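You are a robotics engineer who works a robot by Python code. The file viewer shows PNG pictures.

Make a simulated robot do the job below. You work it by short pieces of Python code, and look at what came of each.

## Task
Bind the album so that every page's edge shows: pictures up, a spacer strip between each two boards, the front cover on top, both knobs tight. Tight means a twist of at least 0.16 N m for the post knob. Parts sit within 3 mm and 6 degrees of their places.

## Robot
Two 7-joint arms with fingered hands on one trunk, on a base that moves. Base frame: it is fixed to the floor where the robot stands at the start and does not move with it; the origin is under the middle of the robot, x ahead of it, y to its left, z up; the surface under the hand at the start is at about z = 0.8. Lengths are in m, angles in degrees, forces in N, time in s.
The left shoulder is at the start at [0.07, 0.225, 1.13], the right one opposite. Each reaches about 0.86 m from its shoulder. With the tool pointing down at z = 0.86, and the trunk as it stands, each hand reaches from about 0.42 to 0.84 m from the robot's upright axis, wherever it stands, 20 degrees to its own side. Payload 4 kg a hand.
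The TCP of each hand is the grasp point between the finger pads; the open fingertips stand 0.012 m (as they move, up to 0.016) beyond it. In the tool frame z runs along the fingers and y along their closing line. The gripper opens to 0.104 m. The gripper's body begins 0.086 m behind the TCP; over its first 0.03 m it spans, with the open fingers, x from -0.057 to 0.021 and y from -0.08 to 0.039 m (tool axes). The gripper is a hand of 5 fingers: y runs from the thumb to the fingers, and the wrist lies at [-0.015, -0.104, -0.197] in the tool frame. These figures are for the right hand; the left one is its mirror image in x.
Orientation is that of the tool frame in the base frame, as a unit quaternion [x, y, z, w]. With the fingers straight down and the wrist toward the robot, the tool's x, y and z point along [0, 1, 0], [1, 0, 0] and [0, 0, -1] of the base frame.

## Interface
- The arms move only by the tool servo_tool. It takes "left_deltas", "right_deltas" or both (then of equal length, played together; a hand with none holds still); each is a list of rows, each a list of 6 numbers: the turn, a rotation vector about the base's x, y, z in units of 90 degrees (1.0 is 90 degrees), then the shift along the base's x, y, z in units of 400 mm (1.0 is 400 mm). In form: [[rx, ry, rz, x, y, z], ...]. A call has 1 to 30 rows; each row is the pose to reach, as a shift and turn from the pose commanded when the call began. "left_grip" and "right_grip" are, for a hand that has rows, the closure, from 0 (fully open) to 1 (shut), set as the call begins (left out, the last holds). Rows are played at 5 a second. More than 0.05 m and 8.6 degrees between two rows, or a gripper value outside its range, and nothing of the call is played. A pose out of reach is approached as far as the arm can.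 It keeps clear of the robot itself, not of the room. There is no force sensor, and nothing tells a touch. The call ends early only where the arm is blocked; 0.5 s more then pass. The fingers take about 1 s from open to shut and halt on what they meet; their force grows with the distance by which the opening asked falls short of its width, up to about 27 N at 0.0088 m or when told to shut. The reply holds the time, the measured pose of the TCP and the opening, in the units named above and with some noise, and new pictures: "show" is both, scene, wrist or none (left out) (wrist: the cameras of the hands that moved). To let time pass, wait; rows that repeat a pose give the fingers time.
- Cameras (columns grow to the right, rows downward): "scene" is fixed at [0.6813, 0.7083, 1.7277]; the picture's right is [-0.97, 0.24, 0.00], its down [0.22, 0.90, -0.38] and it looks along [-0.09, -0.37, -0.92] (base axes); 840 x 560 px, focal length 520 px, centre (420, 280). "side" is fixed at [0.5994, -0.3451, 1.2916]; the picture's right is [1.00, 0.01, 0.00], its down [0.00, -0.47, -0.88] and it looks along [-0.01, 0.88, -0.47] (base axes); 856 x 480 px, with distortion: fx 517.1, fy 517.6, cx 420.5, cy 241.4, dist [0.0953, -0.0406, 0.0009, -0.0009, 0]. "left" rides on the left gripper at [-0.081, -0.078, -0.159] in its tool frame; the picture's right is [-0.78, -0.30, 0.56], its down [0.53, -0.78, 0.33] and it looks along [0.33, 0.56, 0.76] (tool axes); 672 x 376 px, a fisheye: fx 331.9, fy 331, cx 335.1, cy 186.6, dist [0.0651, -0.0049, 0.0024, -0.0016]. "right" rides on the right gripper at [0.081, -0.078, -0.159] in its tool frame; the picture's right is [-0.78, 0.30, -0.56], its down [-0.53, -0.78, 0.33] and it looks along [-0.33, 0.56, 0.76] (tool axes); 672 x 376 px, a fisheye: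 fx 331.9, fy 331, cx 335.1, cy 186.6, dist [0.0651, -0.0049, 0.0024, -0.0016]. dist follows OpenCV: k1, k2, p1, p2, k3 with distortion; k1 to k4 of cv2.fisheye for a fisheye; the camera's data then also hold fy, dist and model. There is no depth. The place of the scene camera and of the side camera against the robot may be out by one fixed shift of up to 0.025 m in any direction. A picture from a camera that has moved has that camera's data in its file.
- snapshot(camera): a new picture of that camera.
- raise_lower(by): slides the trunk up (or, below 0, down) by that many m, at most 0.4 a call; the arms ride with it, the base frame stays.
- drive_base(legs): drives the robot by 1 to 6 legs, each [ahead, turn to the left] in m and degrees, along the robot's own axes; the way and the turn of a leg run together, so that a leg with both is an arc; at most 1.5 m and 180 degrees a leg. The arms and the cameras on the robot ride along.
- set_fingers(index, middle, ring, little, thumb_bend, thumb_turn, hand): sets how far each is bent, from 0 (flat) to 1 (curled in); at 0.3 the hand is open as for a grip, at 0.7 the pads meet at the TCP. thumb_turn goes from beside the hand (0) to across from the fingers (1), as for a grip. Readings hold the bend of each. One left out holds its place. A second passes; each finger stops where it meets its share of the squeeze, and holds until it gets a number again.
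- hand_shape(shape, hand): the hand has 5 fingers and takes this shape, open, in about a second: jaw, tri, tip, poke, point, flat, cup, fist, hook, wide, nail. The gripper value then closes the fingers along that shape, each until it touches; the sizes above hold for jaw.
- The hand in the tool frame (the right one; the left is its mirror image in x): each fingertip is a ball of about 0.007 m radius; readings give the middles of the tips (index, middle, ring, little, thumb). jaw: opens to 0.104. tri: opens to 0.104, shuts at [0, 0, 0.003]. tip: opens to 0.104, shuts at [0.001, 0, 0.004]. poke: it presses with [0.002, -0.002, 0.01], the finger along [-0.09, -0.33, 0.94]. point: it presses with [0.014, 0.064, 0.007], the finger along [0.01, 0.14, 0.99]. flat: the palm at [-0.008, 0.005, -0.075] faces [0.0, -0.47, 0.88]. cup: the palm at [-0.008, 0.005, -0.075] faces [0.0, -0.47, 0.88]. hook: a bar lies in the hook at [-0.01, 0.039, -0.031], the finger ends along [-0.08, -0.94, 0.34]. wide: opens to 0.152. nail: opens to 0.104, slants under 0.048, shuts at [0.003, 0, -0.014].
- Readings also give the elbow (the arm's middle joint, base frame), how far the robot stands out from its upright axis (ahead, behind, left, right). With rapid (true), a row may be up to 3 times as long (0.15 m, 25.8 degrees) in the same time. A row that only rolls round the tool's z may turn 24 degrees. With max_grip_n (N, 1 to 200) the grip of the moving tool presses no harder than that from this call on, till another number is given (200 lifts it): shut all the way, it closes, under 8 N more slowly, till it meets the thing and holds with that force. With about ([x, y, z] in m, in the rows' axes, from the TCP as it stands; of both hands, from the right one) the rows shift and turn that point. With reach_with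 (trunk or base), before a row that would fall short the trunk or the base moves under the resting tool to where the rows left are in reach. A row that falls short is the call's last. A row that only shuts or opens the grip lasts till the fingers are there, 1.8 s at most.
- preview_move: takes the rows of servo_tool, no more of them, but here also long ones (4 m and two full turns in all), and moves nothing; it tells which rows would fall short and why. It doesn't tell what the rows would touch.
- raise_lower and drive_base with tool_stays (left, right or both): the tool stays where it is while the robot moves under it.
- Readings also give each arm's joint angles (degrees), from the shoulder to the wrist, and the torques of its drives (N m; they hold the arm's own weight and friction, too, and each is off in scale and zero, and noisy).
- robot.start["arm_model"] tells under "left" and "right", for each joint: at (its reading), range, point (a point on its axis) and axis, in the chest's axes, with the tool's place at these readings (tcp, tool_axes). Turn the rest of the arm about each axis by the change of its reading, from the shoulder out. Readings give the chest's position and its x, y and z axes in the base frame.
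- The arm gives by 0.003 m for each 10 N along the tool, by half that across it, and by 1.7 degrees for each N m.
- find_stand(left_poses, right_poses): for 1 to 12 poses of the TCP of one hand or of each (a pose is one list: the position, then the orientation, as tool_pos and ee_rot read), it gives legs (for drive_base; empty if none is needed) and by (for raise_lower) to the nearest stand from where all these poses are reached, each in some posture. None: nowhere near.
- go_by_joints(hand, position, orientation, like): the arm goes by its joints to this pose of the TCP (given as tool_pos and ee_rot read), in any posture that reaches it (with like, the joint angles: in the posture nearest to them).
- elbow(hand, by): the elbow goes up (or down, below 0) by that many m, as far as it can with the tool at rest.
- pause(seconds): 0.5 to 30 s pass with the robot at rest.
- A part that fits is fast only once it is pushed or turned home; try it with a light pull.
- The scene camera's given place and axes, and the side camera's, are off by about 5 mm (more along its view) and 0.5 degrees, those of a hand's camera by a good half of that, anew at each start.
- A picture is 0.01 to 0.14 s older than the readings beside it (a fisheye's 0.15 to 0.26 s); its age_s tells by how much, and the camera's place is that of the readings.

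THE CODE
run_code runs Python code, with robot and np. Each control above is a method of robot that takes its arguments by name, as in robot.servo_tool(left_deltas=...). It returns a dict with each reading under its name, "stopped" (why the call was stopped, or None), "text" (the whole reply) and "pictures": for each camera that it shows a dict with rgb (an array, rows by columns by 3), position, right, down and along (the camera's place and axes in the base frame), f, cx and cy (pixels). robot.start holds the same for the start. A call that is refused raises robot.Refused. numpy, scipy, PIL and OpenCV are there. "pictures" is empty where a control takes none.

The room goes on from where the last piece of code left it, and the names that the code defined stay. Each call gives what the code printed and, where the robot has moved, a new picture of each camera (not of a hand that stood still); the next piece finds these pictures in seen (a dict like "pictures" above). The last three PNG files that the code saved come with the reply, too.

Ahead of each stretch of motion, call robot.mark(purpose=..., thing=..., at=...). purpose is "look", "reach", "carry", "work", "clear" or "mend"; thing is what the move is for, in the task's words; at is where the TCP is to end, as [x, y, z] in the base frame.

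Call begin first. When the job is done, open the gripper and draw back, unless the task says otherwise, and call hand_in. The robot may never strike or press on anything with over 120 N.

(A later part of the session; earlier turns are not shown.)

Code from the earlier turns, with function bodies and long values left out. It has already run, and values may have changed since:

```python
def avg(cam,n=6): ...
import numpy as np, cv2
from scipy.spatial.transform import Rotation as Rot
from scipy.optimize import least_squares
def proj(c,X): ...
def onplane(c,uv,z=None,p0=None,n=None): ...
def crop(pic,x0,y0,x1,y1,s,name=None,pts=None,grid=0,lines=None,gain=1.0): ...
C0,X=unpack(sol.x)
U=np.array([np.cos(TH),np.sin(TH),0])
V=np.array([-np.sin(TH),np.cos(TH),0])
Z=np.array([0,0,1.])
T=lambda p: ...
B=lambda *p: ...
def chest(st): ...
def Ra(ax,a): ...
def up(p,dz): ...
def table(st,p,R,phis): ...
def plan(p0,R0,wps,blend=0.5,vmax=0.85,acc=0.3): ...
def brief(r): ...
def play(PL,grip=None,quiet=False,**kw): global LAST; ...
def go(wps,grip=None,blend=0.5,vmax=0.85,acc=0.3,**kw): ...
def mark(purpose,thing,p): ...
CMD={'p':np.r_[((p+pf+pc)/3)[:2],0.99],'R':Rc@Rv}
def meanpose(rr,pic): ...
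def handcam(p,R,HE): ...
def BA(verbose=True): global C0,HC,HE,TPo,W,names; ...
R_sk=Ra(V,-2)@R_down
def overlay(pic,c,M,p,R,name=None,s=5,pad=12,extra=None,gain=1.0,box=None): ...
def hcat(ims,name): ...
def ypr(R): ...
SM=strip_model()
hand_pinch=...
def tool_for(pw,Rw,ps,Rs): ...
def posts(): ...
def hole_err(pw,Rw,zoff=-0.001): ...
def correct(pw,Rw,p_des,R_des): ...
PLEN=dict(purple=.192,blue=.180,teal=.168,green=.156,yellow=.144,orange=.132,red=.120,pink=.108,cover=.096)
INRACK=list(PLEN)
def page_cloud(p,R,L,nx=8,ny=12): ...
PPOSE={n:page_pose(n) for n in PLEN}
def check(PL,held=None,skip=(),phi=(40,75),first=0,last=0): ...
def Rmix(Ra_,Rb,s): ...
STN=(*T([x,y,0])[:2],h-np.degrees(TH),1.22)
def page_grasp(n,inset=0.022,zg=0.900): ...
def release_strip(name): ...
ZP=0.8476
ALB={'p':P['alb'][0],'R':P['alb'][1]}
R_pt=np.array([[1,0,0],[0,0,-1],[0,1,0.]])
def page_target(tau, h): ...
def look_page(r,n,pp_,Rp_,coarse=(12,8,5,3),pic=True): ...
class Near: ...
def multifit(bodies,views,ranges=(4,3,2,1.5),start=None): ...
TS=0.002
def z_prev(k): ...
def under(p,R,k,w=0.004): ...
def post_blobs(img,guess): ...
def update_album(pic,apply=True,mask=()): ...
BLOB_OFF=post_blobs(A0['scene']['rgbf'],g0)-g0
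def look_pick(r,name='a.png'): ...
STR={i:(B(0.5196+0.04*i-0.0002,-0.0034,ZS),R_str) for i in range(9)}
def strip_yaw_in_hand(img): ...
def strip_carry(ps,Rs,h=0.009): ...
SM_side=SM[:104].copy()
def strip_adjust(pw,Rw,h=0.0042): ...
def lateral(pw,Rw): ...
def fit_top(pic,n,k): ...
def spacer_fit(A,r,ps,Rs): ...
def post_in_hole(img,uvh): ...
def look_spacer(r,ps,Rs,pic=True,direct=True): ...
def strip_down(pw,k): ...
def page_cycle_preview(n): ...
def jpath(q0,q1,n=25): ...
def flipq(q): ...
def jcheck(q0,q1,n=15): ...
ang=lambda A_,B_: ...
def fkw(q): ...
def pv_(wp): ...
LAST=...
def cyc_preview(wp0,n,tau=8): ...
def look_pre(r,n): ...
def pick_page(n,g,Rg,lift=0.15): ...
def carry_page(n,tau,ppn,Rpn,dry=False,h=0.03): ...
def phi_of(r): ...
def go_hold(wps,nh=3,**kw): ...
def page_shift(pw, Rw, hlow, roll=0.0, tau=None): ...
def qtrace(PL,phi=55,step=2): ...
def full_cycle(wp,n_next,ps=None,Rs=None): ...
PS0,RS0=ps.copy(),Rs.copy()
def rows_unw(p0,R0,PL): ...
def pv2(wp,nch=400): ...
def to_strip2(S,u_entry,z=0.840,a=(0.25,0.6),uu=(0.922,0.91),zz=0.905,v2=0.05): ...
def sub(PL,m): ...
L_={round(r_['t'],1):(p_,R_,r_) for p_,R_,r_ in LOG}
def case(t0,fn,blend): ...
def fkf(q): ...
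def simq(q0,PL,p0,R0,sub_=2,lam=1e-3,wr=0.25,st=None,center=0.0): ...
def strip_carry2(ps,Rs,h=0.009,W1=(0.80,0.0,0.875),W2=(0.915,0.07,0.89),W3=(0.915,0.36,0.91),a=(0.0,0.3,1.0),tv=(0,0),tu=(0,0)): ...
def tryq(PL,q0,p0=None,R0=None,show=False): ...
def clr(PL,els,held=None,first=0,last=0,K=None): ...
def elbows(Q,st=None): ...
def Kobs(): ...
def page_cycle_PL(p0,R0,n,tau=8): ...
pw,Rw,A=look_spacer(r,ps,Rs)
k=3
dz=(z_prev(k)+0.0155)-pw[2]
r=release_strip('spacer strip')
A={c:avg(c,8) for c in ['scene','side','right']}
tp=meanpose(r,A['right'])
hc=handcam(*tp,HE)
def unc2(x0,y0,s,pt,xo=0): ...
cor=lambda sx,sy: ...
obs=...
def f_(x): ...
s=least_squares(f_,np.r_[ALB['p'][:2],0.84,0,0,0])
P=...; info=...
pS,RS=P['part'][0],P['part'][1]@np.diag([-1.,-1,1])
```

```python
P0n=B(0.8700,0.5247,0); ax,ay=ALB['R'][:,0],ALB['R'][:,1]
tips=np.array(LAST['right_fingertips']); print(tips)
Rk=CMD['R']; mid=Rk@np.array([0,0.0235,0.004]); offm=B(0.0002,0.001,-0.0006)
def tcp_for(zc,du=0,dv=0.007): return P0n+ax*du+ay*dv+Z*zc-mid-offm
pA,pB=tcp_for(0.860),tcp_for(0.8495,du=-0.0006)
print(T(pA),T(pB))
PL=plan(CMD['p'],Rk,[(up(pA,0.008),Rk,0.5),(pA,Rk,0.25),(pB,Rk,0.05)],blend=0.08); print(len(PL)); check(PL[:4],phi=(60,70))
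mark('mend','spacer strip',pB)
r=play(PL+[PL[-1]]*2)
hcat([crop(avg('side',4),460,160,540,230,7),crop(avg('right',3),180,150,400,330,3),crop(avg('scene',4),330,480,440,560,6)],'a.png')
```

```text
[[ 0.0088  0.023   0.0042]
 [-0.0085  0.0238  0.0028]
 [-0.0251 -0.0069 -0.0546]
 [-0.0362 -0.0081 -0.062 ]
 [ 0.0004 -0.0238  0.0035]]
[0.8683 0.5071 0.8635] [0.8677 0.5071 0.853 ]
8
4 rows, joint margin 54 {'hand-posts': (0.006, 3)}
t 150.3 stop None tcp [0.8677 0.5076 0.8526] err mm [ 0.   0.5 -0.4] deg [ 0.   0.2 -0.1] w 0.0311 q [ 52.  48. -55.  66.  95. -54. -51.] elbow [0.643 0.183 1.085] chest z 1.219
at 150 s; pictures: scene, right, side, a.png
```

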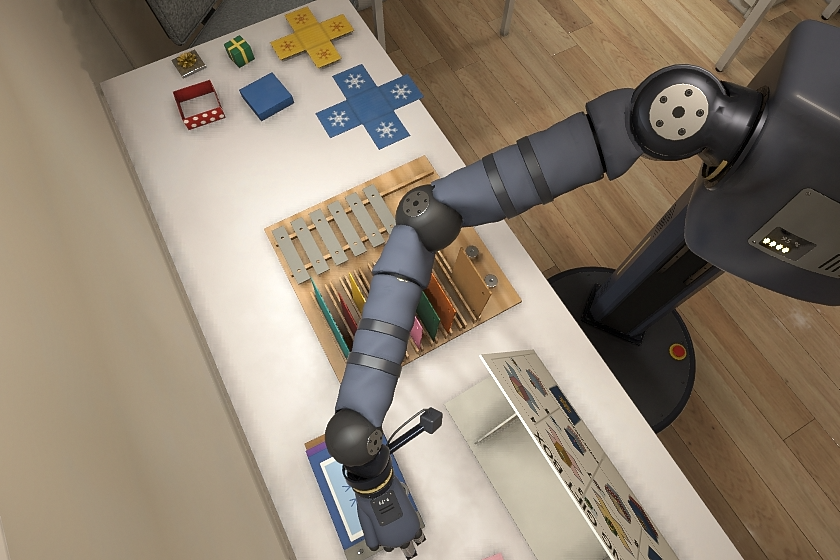

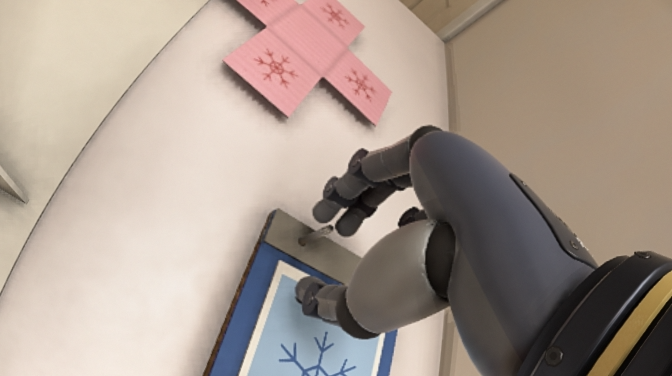

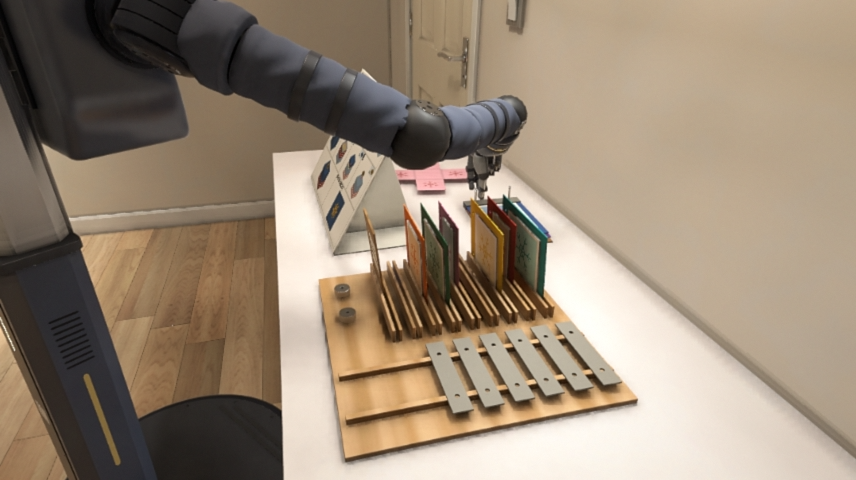

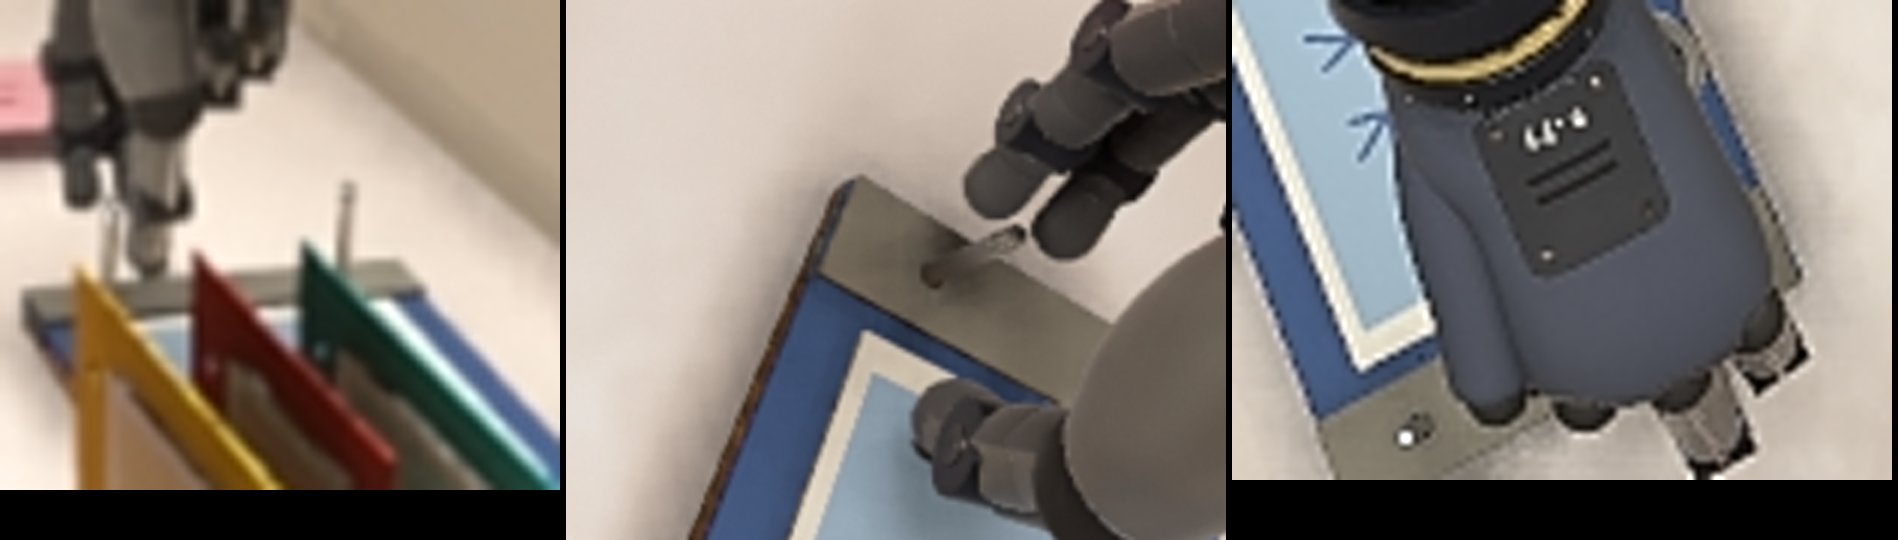

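```python
def to_page2(n,W1=(0.90,0.38,0.955),W2=None,a=(0.1,0.55,0.92),back=0.04,tu=0,tv=0,z2=1.01,v2=0.17):
    g,Rg=page_grasp(n); p0_,R0_=CMD['p'].copy(),CMD['R'].copy(); u=T(g)[0]
    W2=((0.9+u)/2,v2,z2) if W2 is None else W2; wp=[]
    if p0_[2]<0.88: wp.append((np.r_[p0_[:2],0.885],R0_,0.5))
    return wp+[(B(*W1),Rmix(R0_,Rg,a[0])),(B(*W2),Ra(U,tu)@Ra(V,tv)@Rmix(R0_,Rg,a[1])),(up(g-(back+0.025)*V,0.055),Rmix(R0_,Rg,a[2])),(g-back*V,Rg,0.6),(g+0.0005*V,Rg,0.3)]
def to_album_page2(p0_,R0_,pT,RTt,W1=None,a=(0.5,0.95),z=(1.065,0.995),v1=0.17,tu=0,tv=0):
    u=T(p0_)[0]
    return [(B((u+0.93)/2,v1,z[0]),Ra(U,tu)@Ra(V,tv)@Rmix(R0_,RTt,a[0])),(B(0.925,T(pT)[1]-0.04,z[1]),Rmix(R0_,RTt,a[1])),(pT,RTt,0.6)]
def guess_inhand(n): return np.array([-0.026,-0.004,PLEN[n]-0.035]),Rot.from_rotvec(np.radians([2.5,0.7,-3])).as_matrix()@R_pt
def carry_PL(n,g,Rg,tau,lift=0.15,h=0.03,**kw):
    upv=PPOSE[n][1][:,0]; ppn,Rpn=guess_inhand(n); pT,RTt=tool_for(*page_target(tau,h),ppn,Rpn)
    w1=[(g+0.03*upv,Rg,0.3),(g+lift*upv+0.008*U,Rg)]
    return plan(g,Rg,w1,blend=0.2),plan(*w1[-1],to_album_page2(*w1[-1],pT,RTt,**kw),blend=0.8,vmax=0.7)
ALB['p']=ALB['p']+B(0.0005,0.0044,0)
n='teal';k=3; q0=LAST['right_joint angles']; g,Rg=page_grasp(n); K_=Kobs()
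for kw in [{},dict(z2=0.99),dict(a=(0.25,0.75,1)),dict(a=(0.4,0.9,1)),dict(a=(0.0,0.3,0.85)),dict(tu=15),dict(tu=-15),dict(tv=15),dict(tv=-15)]:
    PL=plan(CMD['p'],CMD['R'],to_page2(n,**kw),blend=0.6); o,e=simq(q0,PL,CMD['p'],CMD['R'],lam=0.02); c=clr(PL,elbows(o),None,2,6,K_)
    P1,P2=carry_PL(n,g,Rg,8); o2,e2=simq(o[-1],P1+P2,g,Rg,lam=0.02)
    print(kw,len(PL),np.round(o[-1]),round(e,3),'minq4',round(o[:,3].min()),{k_:v for k_,v in c.items() if v[0]<0.025},'->',np.round(o2[-1]),round(e2,3))
```

```text
{} 24 [-18.  51.  21.  47. 164. -71. -31.] 0.001 minq4 33 {} -> [-66. 115.  26.  76. 161. -38.  95.] 0.057
{'z2': 0.99} 24 [-18.  51.  21.  47. 164. -71. -31.] 0.0 minq4 33 {'hand-rack': (0.019, 15)} -> [-66. 115.  26.  76. 161. -38.  95.] 0.057
{'a': (0.25, 0.75, 1)} 23 [-18.  50.  22.  47. 162. -72. -30.] 0.0 minq4 39 {} -> [-66. 115.  26.  76. 161. -38.  95.] 0.057
{'a': (0.4, 0.9, 1)} 23 [-17.  50.  23.  47. 161. -72. -30.] 0.0 minq4 39 {} -> [-66. 115.  26.  76. 161. -38.  95.] 0.057
{'a': (0.0, 0.3, 0.85)} 26 [-18.  51.  21.  47. 164. -71. -31.] 0.001 minq4 24 {'hand-rack': (0.024, 16)} -> [-66. 115.  26.  76. 161. -38.  95.] 0.057
{'tu': 15} 24 [-18.  51.  21.  47. 164. -71. -31.] 0.0 minq4 32 {} -> [-66. 115.  26.  76. 161. -38.  95.] 0.057
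{'tu': -15} 24 [-18.  51.  21.  47. 164. -71. -31.] 0.007 minq4 34 {} -> [-66. 115.  26.  76. 161. -38.  95.] 0.057
{'tv': 15} 24 [-18.  51.  21.  47. 164. -71. -31.] 0.001 minq4 33 {} -> [-66. 115.  26.  76. 161. -38.  95.] 0.057
{'tv': -15} 24 [-18.  51.  21.  47. 164. -71. -31.] 0.001 minq4 33 {'hand-rack': (0.024, 16)} -> [-66. 115.  26.  76. 161. -38.  95.] 0.057
at 150 s; pictures: none, as the robot has not moved
```

```python
PL=plan(CMD['p'],CMD['R'],to_page2(n,a=(0.3,0.8,1)),blend=0.6); o,e=simq(q0,PL,CMD['p'],CMD['R'],lam=0.02); qg=o[-1]; print(np.round(o[::2]))
INRACK.remove('teal'); K2=Kobs(); INRACK.append('teal')
ppn,Rpn=guess_inhand(n); held=page_cloud(ppn,Rpn,PLEN[n],6,6)
def carry_low(n,g,Rg,tau,W,a,lift=0.05,h=0.03,blend=0.5):
    upv=PPOSE[n][1][:,0]; ppn,Rpn=guess_inhand(n); pT,RTt=tool_for(*page_target(tau,h),ppn,Rpn)
    w=[(g+0.03*upv,Rg,0.3),(g+lift*upv+0.004*U,Rg)]+[(B(*w_),Rmix(Rg,RTt,a_)) for w_,a_ in zip(W,a)]+[(pT,RTt,0.6)]
    return plan(g,Rg,w[:2],blend=0.2),plan(*w[1][:2],w[2:],blend=blend,vmax=0.7)
for W,a in [([(0.92,0.22,0.96),(0.93,0.34,0.96)],(0.2,0.8)),([(0.92,0.20,0.97),(0.93,0.33,0.96)],(0.4,0.9)),([(0.92,0.28,0.97),(0.93,0.36,0.97)],(0.1,0.6)),([(0.90,0.33,0.98),(0.925,0.38,0.97)],(0.1,0.6)),([(0.92,0.17,0.98),(0.93,0.30,0.96)],(0.6,1.0))]:
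    P1,P2=carry_low(n,g,Rg,8,W,a); rs_=tryq(P1+P2,qg,g,Rg); o2=rs_[1][0]; c=clr(P2,elbows(o2[len(P1):]),held,0,1,K2)
    print(W,a,len(P1),len(P2),[np.round(x[0][-1]).astype(int).tolist() for x in rs_],round(rs_[1][1],3),'maxq2',round(o2[:,1].max()),{k_:v for k_,v in c.items() if v[0]<0.03})
```

```text
[[ 52.  49. -54.  66.  95. -55. -50.]
 [ 52.  54. -51.  68. 102. -58. -49.]
 [ 47.  59. -43.  64. 115. -61. -51.]
 [ 41.  64. -37.  59. 128. -64. -52.]
 [ 31.  69. -30.  58. 143. -65. -51.]
 [ 16.  74. -24.  57. 160. -66. -52.]
 [ -5.  71.   2.  56. 162. -69. -44.]
 [-19.  67.  19.  54. 164. -71. -35.]
 [-23.  60.  26.  48. 164. -75. -29.]
 [-18.  55.  24.  39. 163. -79. -28.]
 [-16.  52.  22.  42. 162. -76. -30.]
 [-18.  50.  22.  47. 162. -72. -30.]]
[(0.92, 0.22, 0.96), (0.93, 0.34, 0.96)] (0.2, 0.8) 5 20 [[45, 59, -47, 52, 114, -68, 103], [45, 59, -47, 52, 114, -68, 103], [42, 57, -37, 52, 108, -71, 104]] 0.0 maxq2 80 {'hand-rack': (0.02, 0), 'hand-wall': (0.025, 18)}
[(0.92, 0.2, 0.97), (0.93, 0.33, 0.96)] (0.4, 0.9) 5 20 [[43, 58, -41, 52, 110, -70, 103], [43, 57, -40, 52, 110, -70, 104], [41, 56, -34, 52, 105, -72, 104]] 0.001 maxq2 83 {'hand-rack': (0.02, 0), 'hand-wall': (0.024, 18)}
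[(0.92, 0.28, 0.97), (0.93, 0.36, 0.97)] (0.1, 0.6) 5 23 [[50, 61, -57, 52, 121, -65, 101], [50, 61, -57, 52, 121, -65, 101], [43, 58, -41, 52, 111, -70, 103]] 0.0 maxq2 79 {'hand-rack': (0.018, 1), 'hand-wall': (0.025, 21)}
[(0.9, 0.33, 0.98), (0.925, 0.38, 0.97)] (0.1, 0.6) 5 24 [[53, 62, -64, 52, 126, -64, 100], [53, 62, -63, 52, 125, -64, 100], [45, 59, -45, 52, 113, -69, 103]] 0.001 maxq2 80 {'hand-rack': (-0.002, 5), 'hand-wall': (0.025, 22), 'arm-rack': (0.005, 6)}
[(0.92, 0.17, 0.98), (0.93, 0.3, 0.96)] (0.6, 1.0) 5 22 [[41, 56, -35, 52, 106, -72, 104], [-66, 116, 25, 75, 164, -39, 93], [40, 55, -31, 52, 103, -73, 104]] 0.055 maxq2 116 {'hand-rack': (0.021, 0), 'hand-wall': (0.023, 18)}
at 150 s; pictures: none, as the robot has not moved
```

```python
ORDER=['back','purple','blue','teal','green','yellow','orange','red','pink','cover']
R_rel=L_[74.5][1]
def q_at_phi(p,R,phi): return table(STN,p,R,np.array([float(phi)]))[0][0]
def phi_q(q,p,R):
    phis=np.arange(-30,150,1.0); t=table(STN,p,R,phis); e=elbows([q])[0]
    return None if t is None else phis[np.argmin(np.linalg.norm(t[2]-e,axis=1))]
def with_cmd(p,R,fn):
    save=dict(CMD); CMD['p'],CMD['R']=p,R
    try: return fn()
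    finally: CMD.update(save)
def sim_rest(q,p,R,k0,k1=9,verbose=True,skw={},ckw=None,pkw=dict(a=(0.3,0.8,1))):
    for k in range(k0,k1+1):
        n=ORDER[k]; g,Rg=page_grasp(n); tau=7+(k-2)*1.5; line=n+': '
        def run(PL,tag):
            nonlocal q,p,R,line
            o,e=simq(q,PL,p,R,lam=0.02,sub_=1); q=o[-1]; p,R=PL[-1]; line+=f'{tag} phi{phi_q(q,p,R)} q2max{o[:,1].max():.0f} j6 {q[5]:.0f}'+(' ERR' if e>0.01 else '')+' | '
        run(plan(p,R,with_cmd(p,R,lambda:to_page2(n,**pkw)),blend=0.6),'pick')
        P1,P2=carry_PL(n,g,Rg,tau) if n not in('teal','red') else carry_low(n,g,Rg,tau,[(0.92,0.20,0.97),(0.93,0.33,0.96)],(0.3,0.85))
        run(P1+P2,'place')
        if k==9: print(line); break
        run(plan(p,R,[(B(0.927,0.323+0.012*(k-1),0.878+0.004*(k-1)),R_rel)]),'rel')
        S=STR[k]; wp=with_cmd(p,R,lambda:to_strip2(S,T(S[0])[0]+0.0185,**skw)); run(plan(p,R,wp,blend=0.7),'strip')
        wp=with_cmd(p,R,lambda:strip_carry(PS0,RS0) if ckw is None else strip_carry2(PS0,RS0,**ckw)); run(plan(p,R,wp+[(np.r_[wp[-1][0][:2],0.885],wp[-1][1])],blend=0.45),'put')
        print(line)
print(phi_of(LAST))
for ph in (45,35,25):
    print('--',ph); sim_rest(q_at_phi(CMD['p'],CMD['R'],ph),CMD['p'],CMD['R'],3)
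```

```text
72.0
-- 45
teal: pick phi41.0 q2max53 j6 -78 | place phi64.0 q2max70 j6 -74 | rel phi71.0 q2max58 j6 -86 | strip phi130.0 q2max135 j6 -11 | put phi149.0 q2max147 j6 30 ERR | 
green: pick phi149.0 q2max147 j6 100 | place phi133.0 q2max147 j6 -33 ERR | rel phi146.0 q2max131 j6 -47 | strip phi149.0 q2max130 j6 29 | put phi149.0 q2max147 j6 38 | 
yellow: pick phi149.0 q2max146 j6 91 | place phi118.0 q2max146 j6 -37 ERR | rel phi138.0 q2max125 j6 -53 | strip phi149.0 q2max131 j6 14 | put phi149.0 q2max147 j6 37 | 
orange: pick phi149.0 q2max146 j6 101 | place phi126.0 q2max147 j6 -46 ERR | rel phi140.0 q2max128 j6 -52 | strip phi148.0 q2max127 j6 9 | put phi92.0 q2max131 j6 -57 | 
red: pick phi77.0 q2max89 j6 -58 ERR | place phi125.0 q2max114 j6 -46 | rel phi137.0 q2max127 j6 -54 | strip phi143.0 q2max126 j6 2 | put phi91.0 q2max126 j6 -58 | 
pink: pick phi90.0 q2max146 j6 -57 ERR | place phi133.0 q2max147 j6 -45 ERR | rel phi148.0 q2max136 j6 -50 | strip phi139.0 q2max135 j6 -5 | put phi86.0 q2max121 j6 -61 | 
cover: pick phi78.0 q2max90 j6 -70 ERR | place phi131.0 q2max121 j6 -45 | 
-- 35
teal: pick phi24.0 q2max46 j6 -85 | place phi45.0 q2max55 j6 -83 | rel phi55.0 q2max51 j6 -93 | strip phi149.0 q2max125 j6 51 ERR | put phi149.0 q2max147 j6 29 ERR | 
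green: pick phi149.0 q2max147 j6 100 | place phi133.0 q2max147 j6 -33 ERR | rel phi147.0 q2max131 j6 -47 | strip phi149.0 q2max131 j6 26 | put phi149.0 q2max147 j6 38 | 
yellow: pick phi149.0 q2max146 j6 91 | place phi117.0 q2max147 j6 -36 ERR | rel phi136.0 q2max124 j6 -54 | strip phi149.0 q2max132 j6 13 | put phi149.0 q2max147 j6 37 ERR | 
orange: pick phi149.0 q2max146 j6 102 | place phi124.0 q2max147 j6 -47 ERR | rel phi136.0 q2max125 j6 -54 | strip phi147.0 q2max128 j6 8 | put phi92.0 q2max131 j6 -57 | 
red: pick phi81.0 q2max139 j6 -57 ERR | place phi104.0 q2max139 j6 -57 | rel phi102.0 q2max74 j6 -79 | strip phi104.0 q2max131 j6 -33 | put phi105.0 q2max131 j6 -49 | 
pink: pick phi90.0 q2max146 j6 -57 ERR | place phi132.0 q2max146 j6 -45 ERR | rel phi148.0 q2max136 j6 -50 | strip phi138.0 q2max135 j6 -5 | put phi87.0 q2max121 j6 -61 | 
cover: pick phi75.0 q2max85 j6 -71 ERR | place phi129.0 q2max120 j6 -45 | 
-- 25
teal: pick phi7.0 q2max42 j6 -91 | place phi20.0 q2max40 j6 -94 | rel phi34.0 q2max40 j6 -102 | strip phi70.0 q2max67 j6 -52 | put phi147.0 q2max140 j6 -21 ERR | 
green: pick phi84.0 q2max134 j6 -66 ERR | place phi130.0 q2max113 j6 -45 | rel phi149.0 q2max133 j6 -45 | strip phi149.0 q2max132 j6 37 | put phi149.0 q2max147 j6 37 | 
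yellow: pick phi149.0 q2max146 j6 90 | place phi111.0 q2max147 j6 -26 ERR | rel phi132.0 q2max121 j6 -53 ERR | strip phi149.0 q2max130 j6 22 | put phi149.0 q2max147 j6 33 | 
orange: pick phi149.0 q2max146 j6 103 | place phi123.0 q2max147 j6 -43 ERR | rel phi138.0 q2max126 j6 -50 | strip phi149.0 q2max126 j6 22 | put phi149.0 q2max147 j6 33 | 
red: pick phi149.0 q2max146 j6 86 | place phi129.0 q2max147 j6 -39 ERR | rel phi149.0 q2max135 j6 -46 | strip phi149.0 q2max135 j6 11 | put phi92.0 q2max127 j6 -54 | 
pink: pick phi71.0 q2max88 j6 -61 ERR | place phi125.0 q2max115 j6 -43 | rel phi138.0 q2max128 j6 -52 | strip phi143.0 q2max128 j6 3 | put phi90.0 q2max124 j6 -55 | 
cover: pick phi118.0 q2max145 j6 -65 ERR | place phi140.0 q2max145 j6 -41 ERR |
at 150 s; pictures: none, as the robot has not moved
```

```python
pl=np.r_[CMD['p'][:2],0.885]; t=table(STN,pl,CMD['R'],np.array([40.,45,50,55,72])); print(t[2][:,2])
def jPL(qa,qb,m=24,st=None):
    cp,cR=chest(STN if st is None else st); Q=np.linspace(qa,qb,m); out=[]
    for q in Q: x,Rx,_,_=fkf(q); out.append((cp+cR@x,cR@Rx))
    return Q,out
def jtest(qa,qb,K,held=None,first=0,last=0):
    Q,PL=jPL(qa,qb); P=np.array([T(p) for p,R in PL]); d=P[-1]-P[0]; d/=np.linalg.norm(d); dev=np.linalg.norm((P-P[0])-np.outer((P-P[0])@d,d),axis=1).max()
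    c=clr(PL,elbows(Q),held,first,last,K); return round(dev,3),round(P[:,2].min(),3),{k_:v for k_,v in c.items() if v[0]<0.035},P
for zs in (0.886,0.93,0.97):
  for ze in (0.88,0.93):
    pa=B(0.927,0.347,zs); qa=q_at_phi(pa,R_rel,65); S=STR[3]; pb=B(T(S[0])[0]-0.004,-0.003,ze); qb=q_at_phi(pb,R_sk,50)
    o=jtest(qa,qb,K2); print(zs,ze,o[:3]); 
print(np.round(o[3][::2],3))
```

```text
[1.0229 1.0323 1.0426 1.0537 1.0961]
0.886 0.88 (np.float64(0.13), np.float64(0.832), {'hand-rack': (-0.029, 13), 'hand-strips': (0.012, 21), 'hand-wall': (0.029, 0), 'arm-rack': (-0.004, 12)})
0.886 0.93 (np.float64(0.119), np.float64(0.864), {'hand-rack': (-0.023, 13), 'hand-wall': (0.029, 0), 'arm-rack': (0.01, 11)})
0.93 0.88 (np.float64(0.138), np.float64(0.841), {'hand-rack': (-0.022, 15), 'hand-strips': (0.016, 21), 'hand-wall': (0.029, 0), 'arm-rack': (0.003, 12)})
0.93 0.93 (np.float64(0.126), np.float64(0.876), {'hand-rack': (-0.023, 12), 'hand-wall': (0.029, 0), 'arm-rack': (0.019, 11)})
0.97 0.88 (np.float64(0.149), np.float64(0.846), {'hand-rack': (-0.024, 13), 'hand-strips': (0.019, 21), 'hand-wall': (0.029, 0), 'arm-rack': (0.007, 13)})
0.97 0.93 (np.float64(0.136), np.float64(0.883), {'hand-rack': (-0.022, 15), 'hand-wall': (0.029, 0), 'arm-rack': (0.022, 11)})
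[[0.927 0.347 0.97 ]
 [0.9   0.391 0.956]
 [0.872 0.418 0.946]
 [0.847 0.43  0.938]
 [0.826 0.425 0.929]
 [0.81  0.405 0.92 ]
 [0.794 0.371 0.909]
 [0.779 0.322 0.897]
 [0.759 0.261 0.887]
 [0.733 0.191 0.883]
 [0.699 0.114 0.889]
 [0.658 0.035 0.912]]
at 150 s; pictures: none, as the robot has not moved
```

```python
import os; print(os.cpu_count())
mark('clear','spacer strip',pl)
r=go([(pl,CMD['R'],0.5)])
mark('reach','teal page',g)
r=robot.elbow(hand='right',by=-0.055); LAST=r; brief(r); print(phi_of(r),r['text'][:200])
q0=LAST['right_joint angles']
PL=plan(CMD['p'],CMD['R'],to_page2(n,a=(0.3,0.8,1)),blend=0.6); o,e=simq(q0,PL,CMD['p'],CMD['R'],lam=0.02); qg=o[-1]; c=clr(PL,elbows(o),None,1,5,K_)
print(len(PL),np.round(qg),e,{k_:v for k_,v in c.items() if v[0]<0.04})
P1,P2=carry_low(n,g,Rg,8,[(0.92,0.22,0.96),(0.93,0.34,0.96)],(0.25,0.85)); rs_=tryq(P1+P2,qg,g,Rg); o2=rs_[1][0]; c=clr(P2,elbows(o2[len(P1):]),held,0,1,K2)
print([np.round(x[0][-1]).astype(int).tolist() for x in rs_],'maxq2',round(o2[:,1].max()),{k_:v for k_,v in c.items() if v[0]<0.04})
```

```text
2
t 151.4 stop None tcp [0.8668 0.5077 0.8845] err mm [-0.9  0.5 -0.5] deg [ 0.2  0.1 -0.1] w 0.0311 q [ 55.  51. -56.  70.  95. -56. -47.] elbow [0.646 0.175 1.1  ] chest z 1.2189
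t 152.6 stop None tcp [0.8657 0.508  0.8854] err mm [-2.   0.8  0.4] deg [ 0.1  0.2 -0. ] w 0.0311 q [ 43.  43. -31.  70.  79. -68. -48.] elbow [0.628 0.197 1.049] chest z 1.2195
53.0 t: 152.6
left_tool_pos: [-0.0388, 0.9194, 1.1397]
left_ee_rot: [0.336, 0.942, 0.0, -0.001]
left_grip_width: 0.1042
left_shape: jaw
left_bend: [0.3, 0.3, 0.3, 0.3, 0.3, 0.97]
left_fingertips: [[-0.0059
22 [-14.  44.  35.  48. 144. -75. -23.] 7.289689098287528e-05 {'hand-rack': (0.024, 16), 'hand-posts': (0.038, 1)}
[[41, 57, -38, 53, 108, -70, 104], [41, 57, -38, 53, 108, -70, 104], [38, 55, -29, 53, 102, -74, 105]] maxq2 77 {'hand-rack': (0.02, 0), 'hand-wall': (0.025, 17), 'held-rack': (0.03, 0), 'held-posts': (0.031, 17)}
at 153 s; pictures: scene, right, side
```

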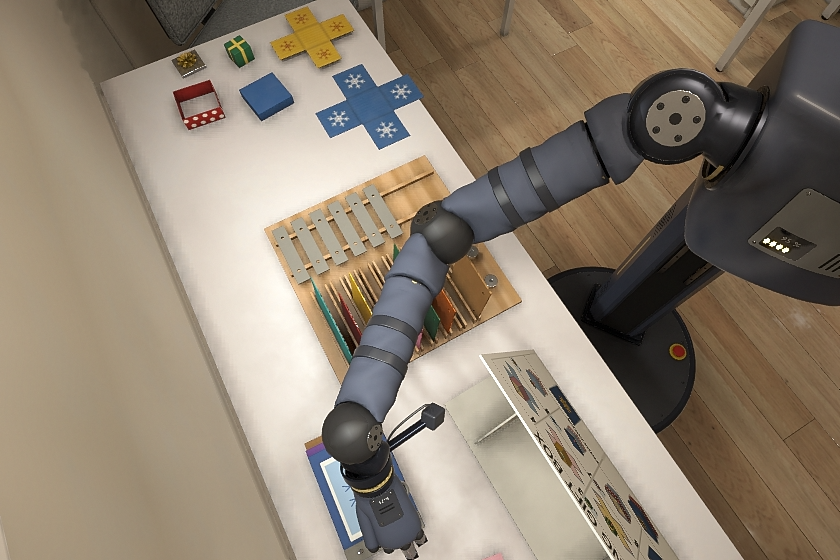

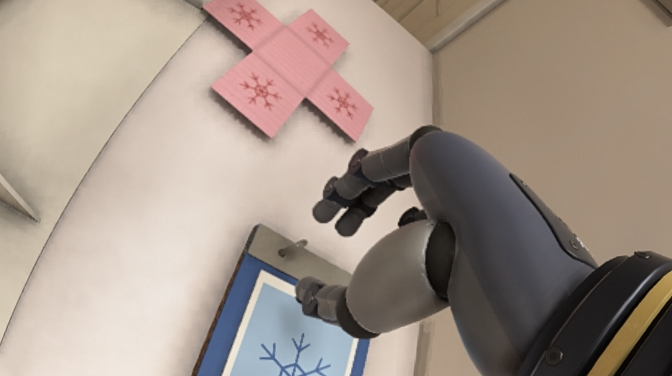

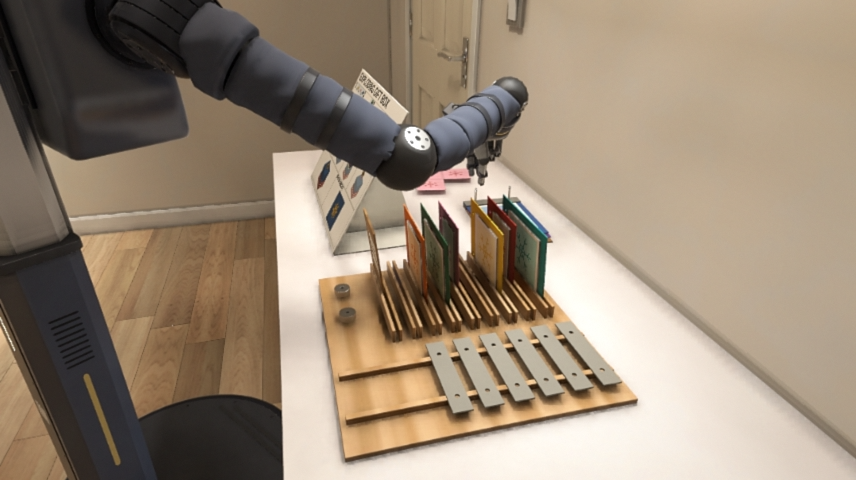

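```python
print(pv2(sub(PL,10)+sub(P1,2)+sub(P2,10)))
r=play(PL+[PL[-1]])
A=look_pre(r,n)
```

```text
every row is in reach
t 157.6 stop None tcp [0.8287 0.1391 0.8997] err mm [-1.4  1.3 -0.3] deg [-0.2 -0.1  0.2] w 0.0311 q [-12.  42.  39.  48. 139. -76. -22.] elbow [0.458 0.059 0.985] chest z 1.219
at 158 s; pictures: scene, right, side, a.png
```

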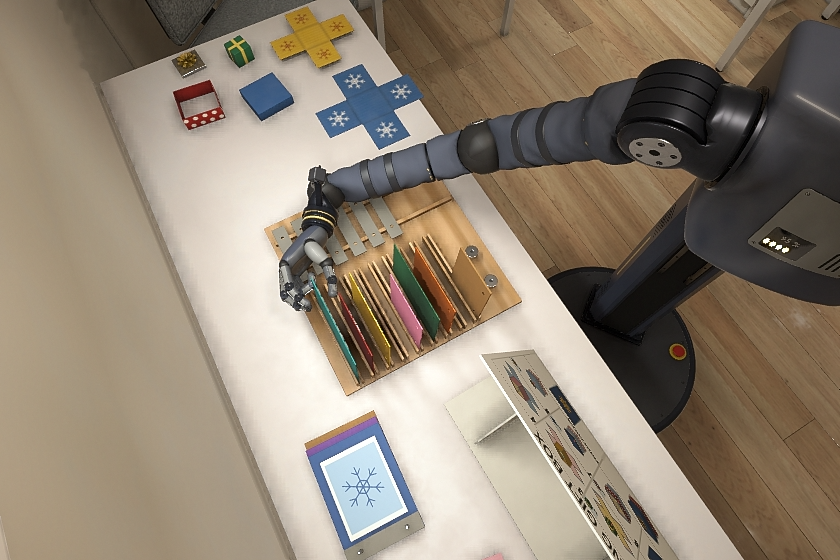

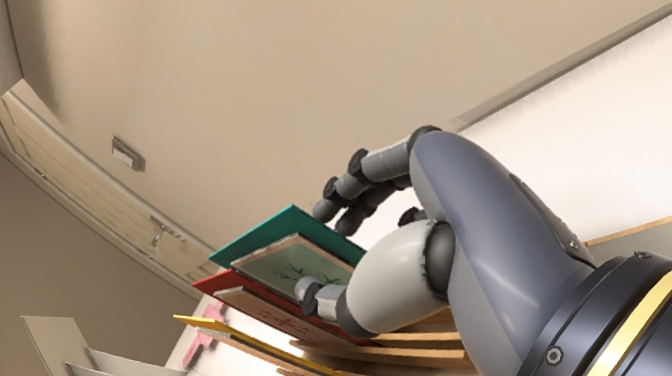

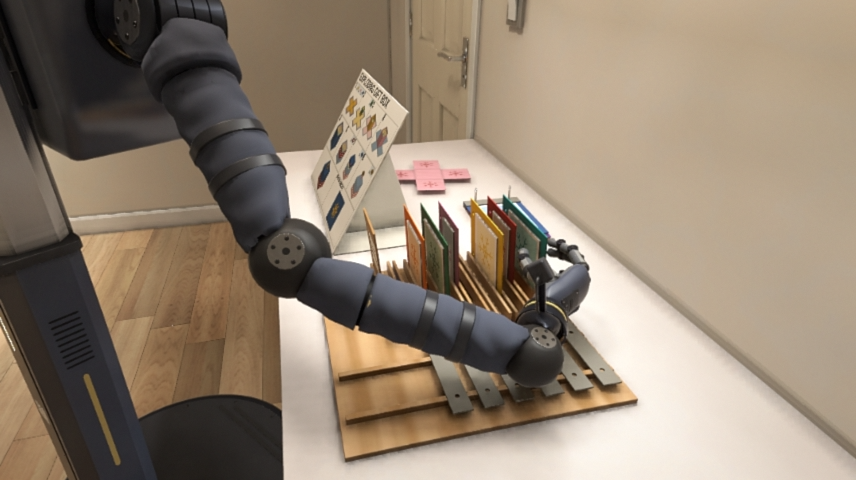

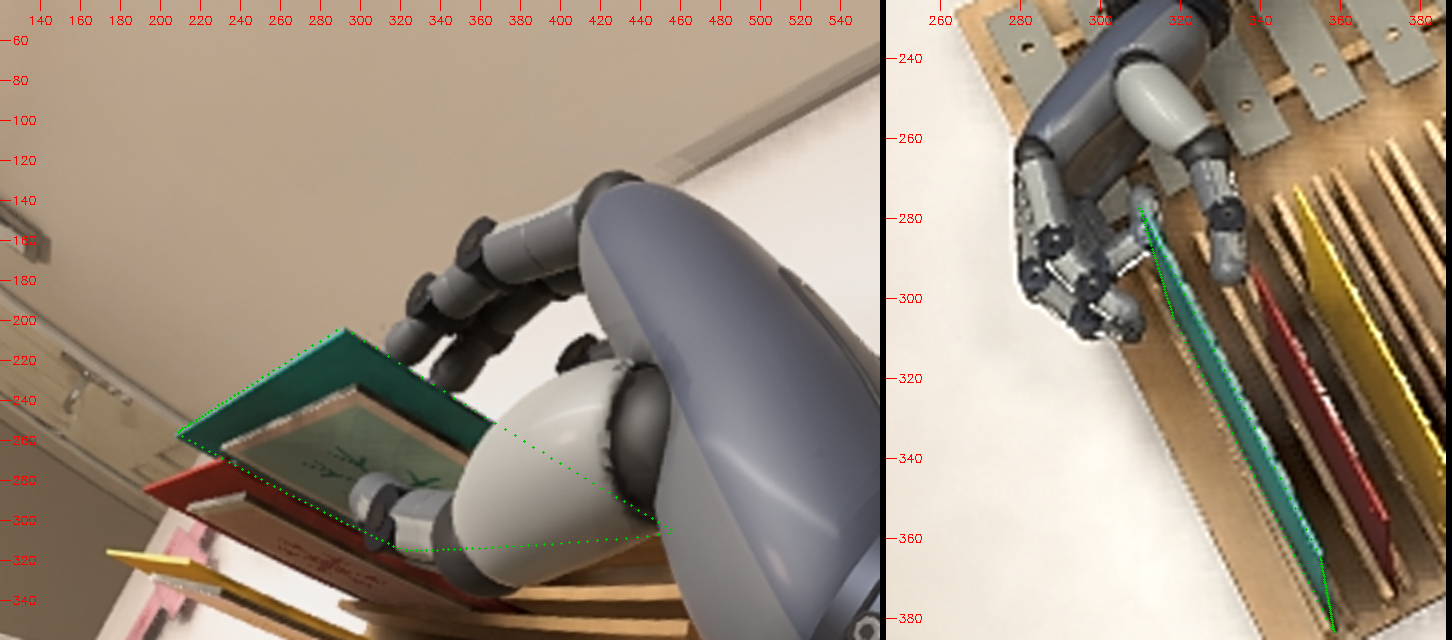

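```python
update_album(avg('scene',8)); ALB['p']=ALB['p']+0.00015*V
r=play([(CMD['p'],CMD['R'])]*2,grip=1.0,max_grip_n=200); print(r['right_fingertips'])
INRACK.remove(n); K_=Kobs(); tau=8
P1,P2=carry_low(n,CMD['p'],CMD['R'],tau,[(0.92,0.22,0.96),(0.93,0.34,0.96)],(0.25,0.85),h=0.025); rs_=tryq(P1+P2,r['right_joint angles']); o2=rs_[1][0]; c=clr(P2,elbows(o2[len(P1):]),held,0,0,K_)
print([np.round(x[0][-1]).astype(int).tolist() for x in rs_],'maxq2',round(o2[:,1].max()),{k_:v for k_,v in c.items() if v[0]<0.04})
assert all(x[0][-1][1]<70 for x in rs_) and min(v[0] for v in c.values())>0.012
mark('carry','teal page',P2[-1][0])
r=play(P1+P2+[P2[-1]]*2); print(r['right_fingertips'])
pw,Rw,pp2,Rp2,A=look_page(r,n,ppn,Rpn)
```

```text
blobs [0.91   0.5224 0.8476] -3.33 gap 0.0803 | with edge [0.91   0.5222 0.8028] -3.41 [(46, 46, 0.06, 0.17)]
t 159.3 stop None tcp [0.8285 0.139  0.8996] err mm [-1.5  1.2 -0.4] deg [-0.   0.   0.2] w 0.0 q [-12.  42.  39.  48. 139. -76. -22.] elbow [0.458 0.059 0.985] chest z 1.219
[[0.01, 0.0036, 0.0048], [-0.0056, 0.0049, 0.0021], [-0.0248, -0.0077, -0.0589], [-0.0357, -0.0085, -0.0651], [0.0006, -0.0085, 0.003]]
[[40, 57, -35, 53, 106, -71, 105], [40, 57, -35, 53, 106, -71, 105], [37, 54, -25, 53, 99, -74, 105]] maxq2 75 {'hand-rack': (0.019, 0), 'hand-wall': (0.025, 18), 'held-rack': (0.03, 0), 'held-posts': (0.024, 18)}
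t 164.7 stop None tcp [0.9302 0.3905 0.8917] err mm [ 0.5  0.9 -0.8] deg [-0.3  0.2 -0. ] w 0.0 q [ 40.  56. -34.  52. 105. -71. 105.] elbow [0.62  0.127 1.082] chest z 1.2189
[[0.0095, 0.0032, 0.0035], [-0.0068, 0.0056, 0.004], [-0.0242, -0.0052, -0.0654], [-0.0371, -0.006, -0.0695], [-0.0014, -0.0074, 0.0015]]
[(67, 73, 0.15, 0.27), (141, 148, 0.13, 0.2)] tool [0.9289 0.3922 0.8921] shift [-0.0008  0.0015  0.0008]
 page [0.907  0.5211 0.8781] [-5.86 -4.57  1.45] holes [[-2.68, -2.7, 26.42], [-2.96, -0.36, 32.69]] in hand [-0.0283 -0.0086  0.1281] [ 4.88 -0.34 -7.87]
at 165 s; pictures: scene, right, side, a.png
```

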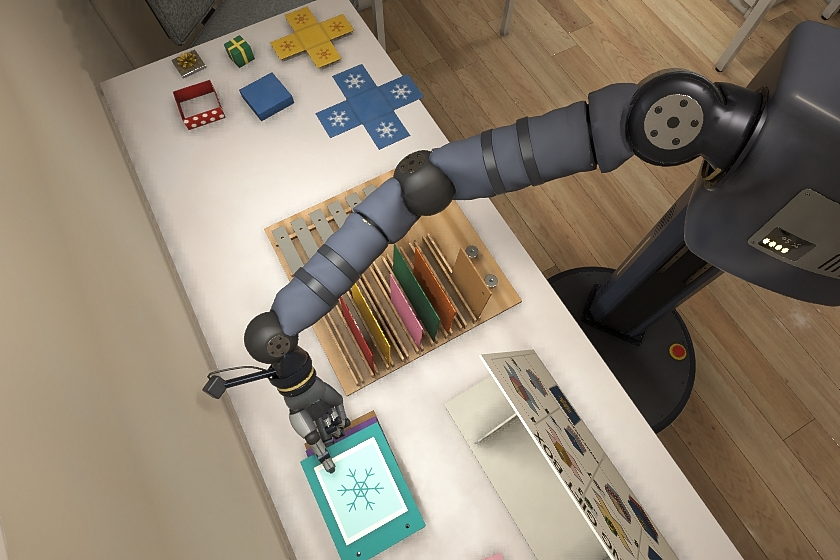

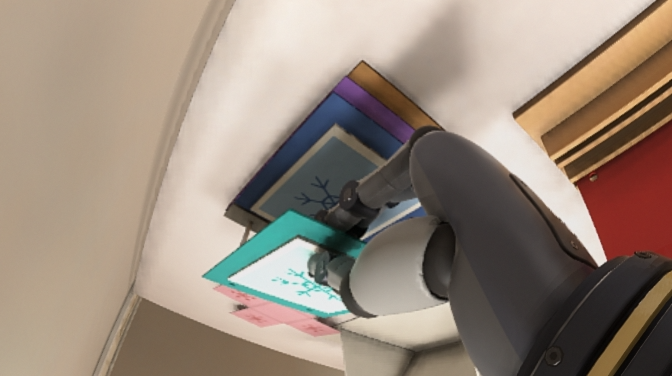

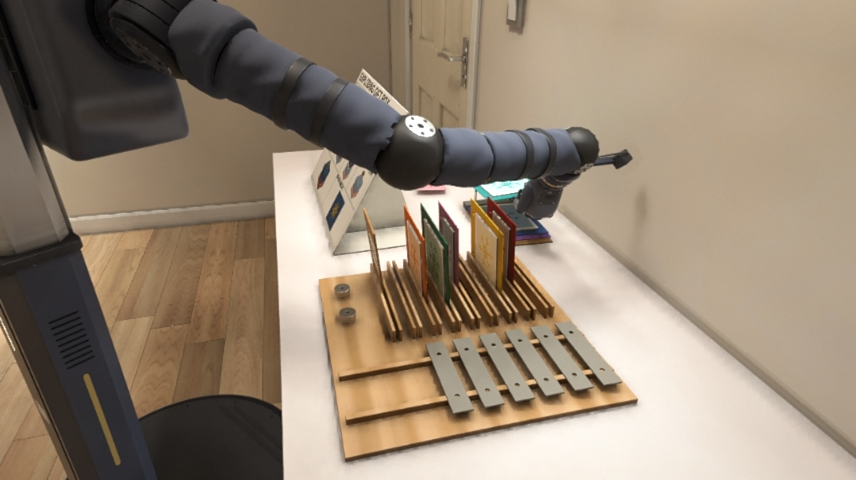

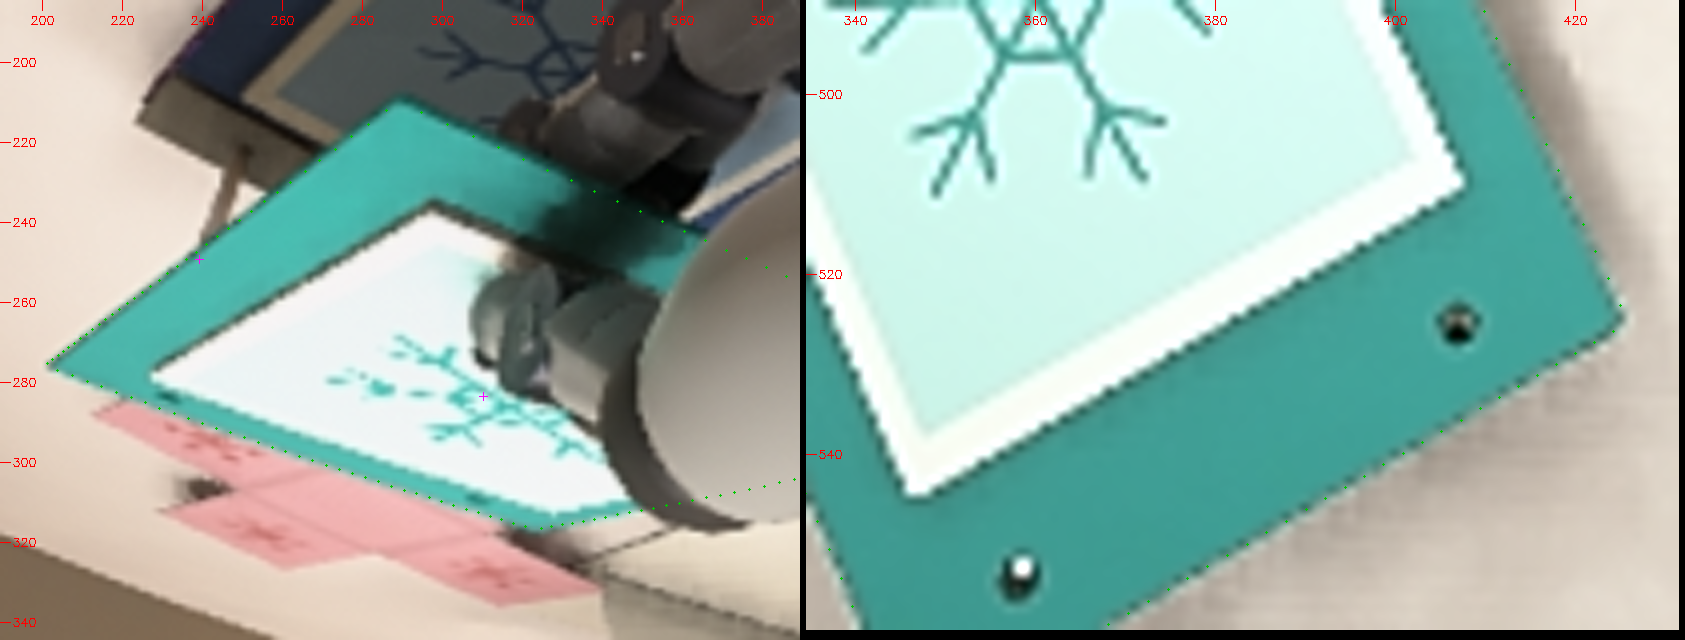

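```python
p_,R_=page_shift(pw,Rw,0.0045,roll=0.8,tau=7); check([(p_,R_)],phi=(60,)); print(np.round(under(p_,R_,k)*1000,1))
pe,Re=correct(pw,Rw,*page_target(13.5,z_prev(k)+TS+0.006-ZP)); check([(pe,Re)],phi=(60,)); print(np.round(under(pe,Re,k)*1000,1))
r=go_hold([(p_,R_,0.35)],3); print(r['right_fingertips'])
pw,Rw,pp2,Rp2,A=look_page(r,n,pp2,Rp2,coarse=(6,4,3),pic=2)
```

```text
1 rows, joint margin 40 {'hand-wall': (0.023, 0), 'hand-table': (0.024, 0)}
[43.1 30.5 22.8 47.5]
1 rows, joint margin 39 {'hand-table': (0.007, 0), 'hand-wall': (0.02, 0)}
[23.4 11.9  7.7 36.9]
t 166.0 stop None tcp [0.9305 0.3881 0.867 ] err mm [ 0.9 -2.5 -1.8] deg [0.  0.1 0.1] w 0.0 q [ 41.  53. -35.  47. 105. -72. 105.] elbow [0.62  0.144 1.074] chest z 1.2189
[[0.0095, 0.0032, 0.0035], [-0.0085, 0.0061, 0.0032], [-0.0242, -0.0052, -0.0654], [-0.0371, -0.006, -0.0695], [-0.0003, -0.0081, 0.0024]]
[(71, 72, 0.16, 0.55), (145, 149, 0.09, 0.53)] tool [0.9298 0.3915 0.8663] shift [-0.0004  0.0017 -0.0013]
 page [0.9099 0.5213 0.8525] [-6.76  0.47  0.12] holes [[-0.04, -1.23, 4.21], [-0.04, -1.1, 3.54]] in hand [-0.0292 -0.009   0.1284] [ 4.88 -0.61 -6.35]
at 166 s; pictures: scene, right, side, a.png
```

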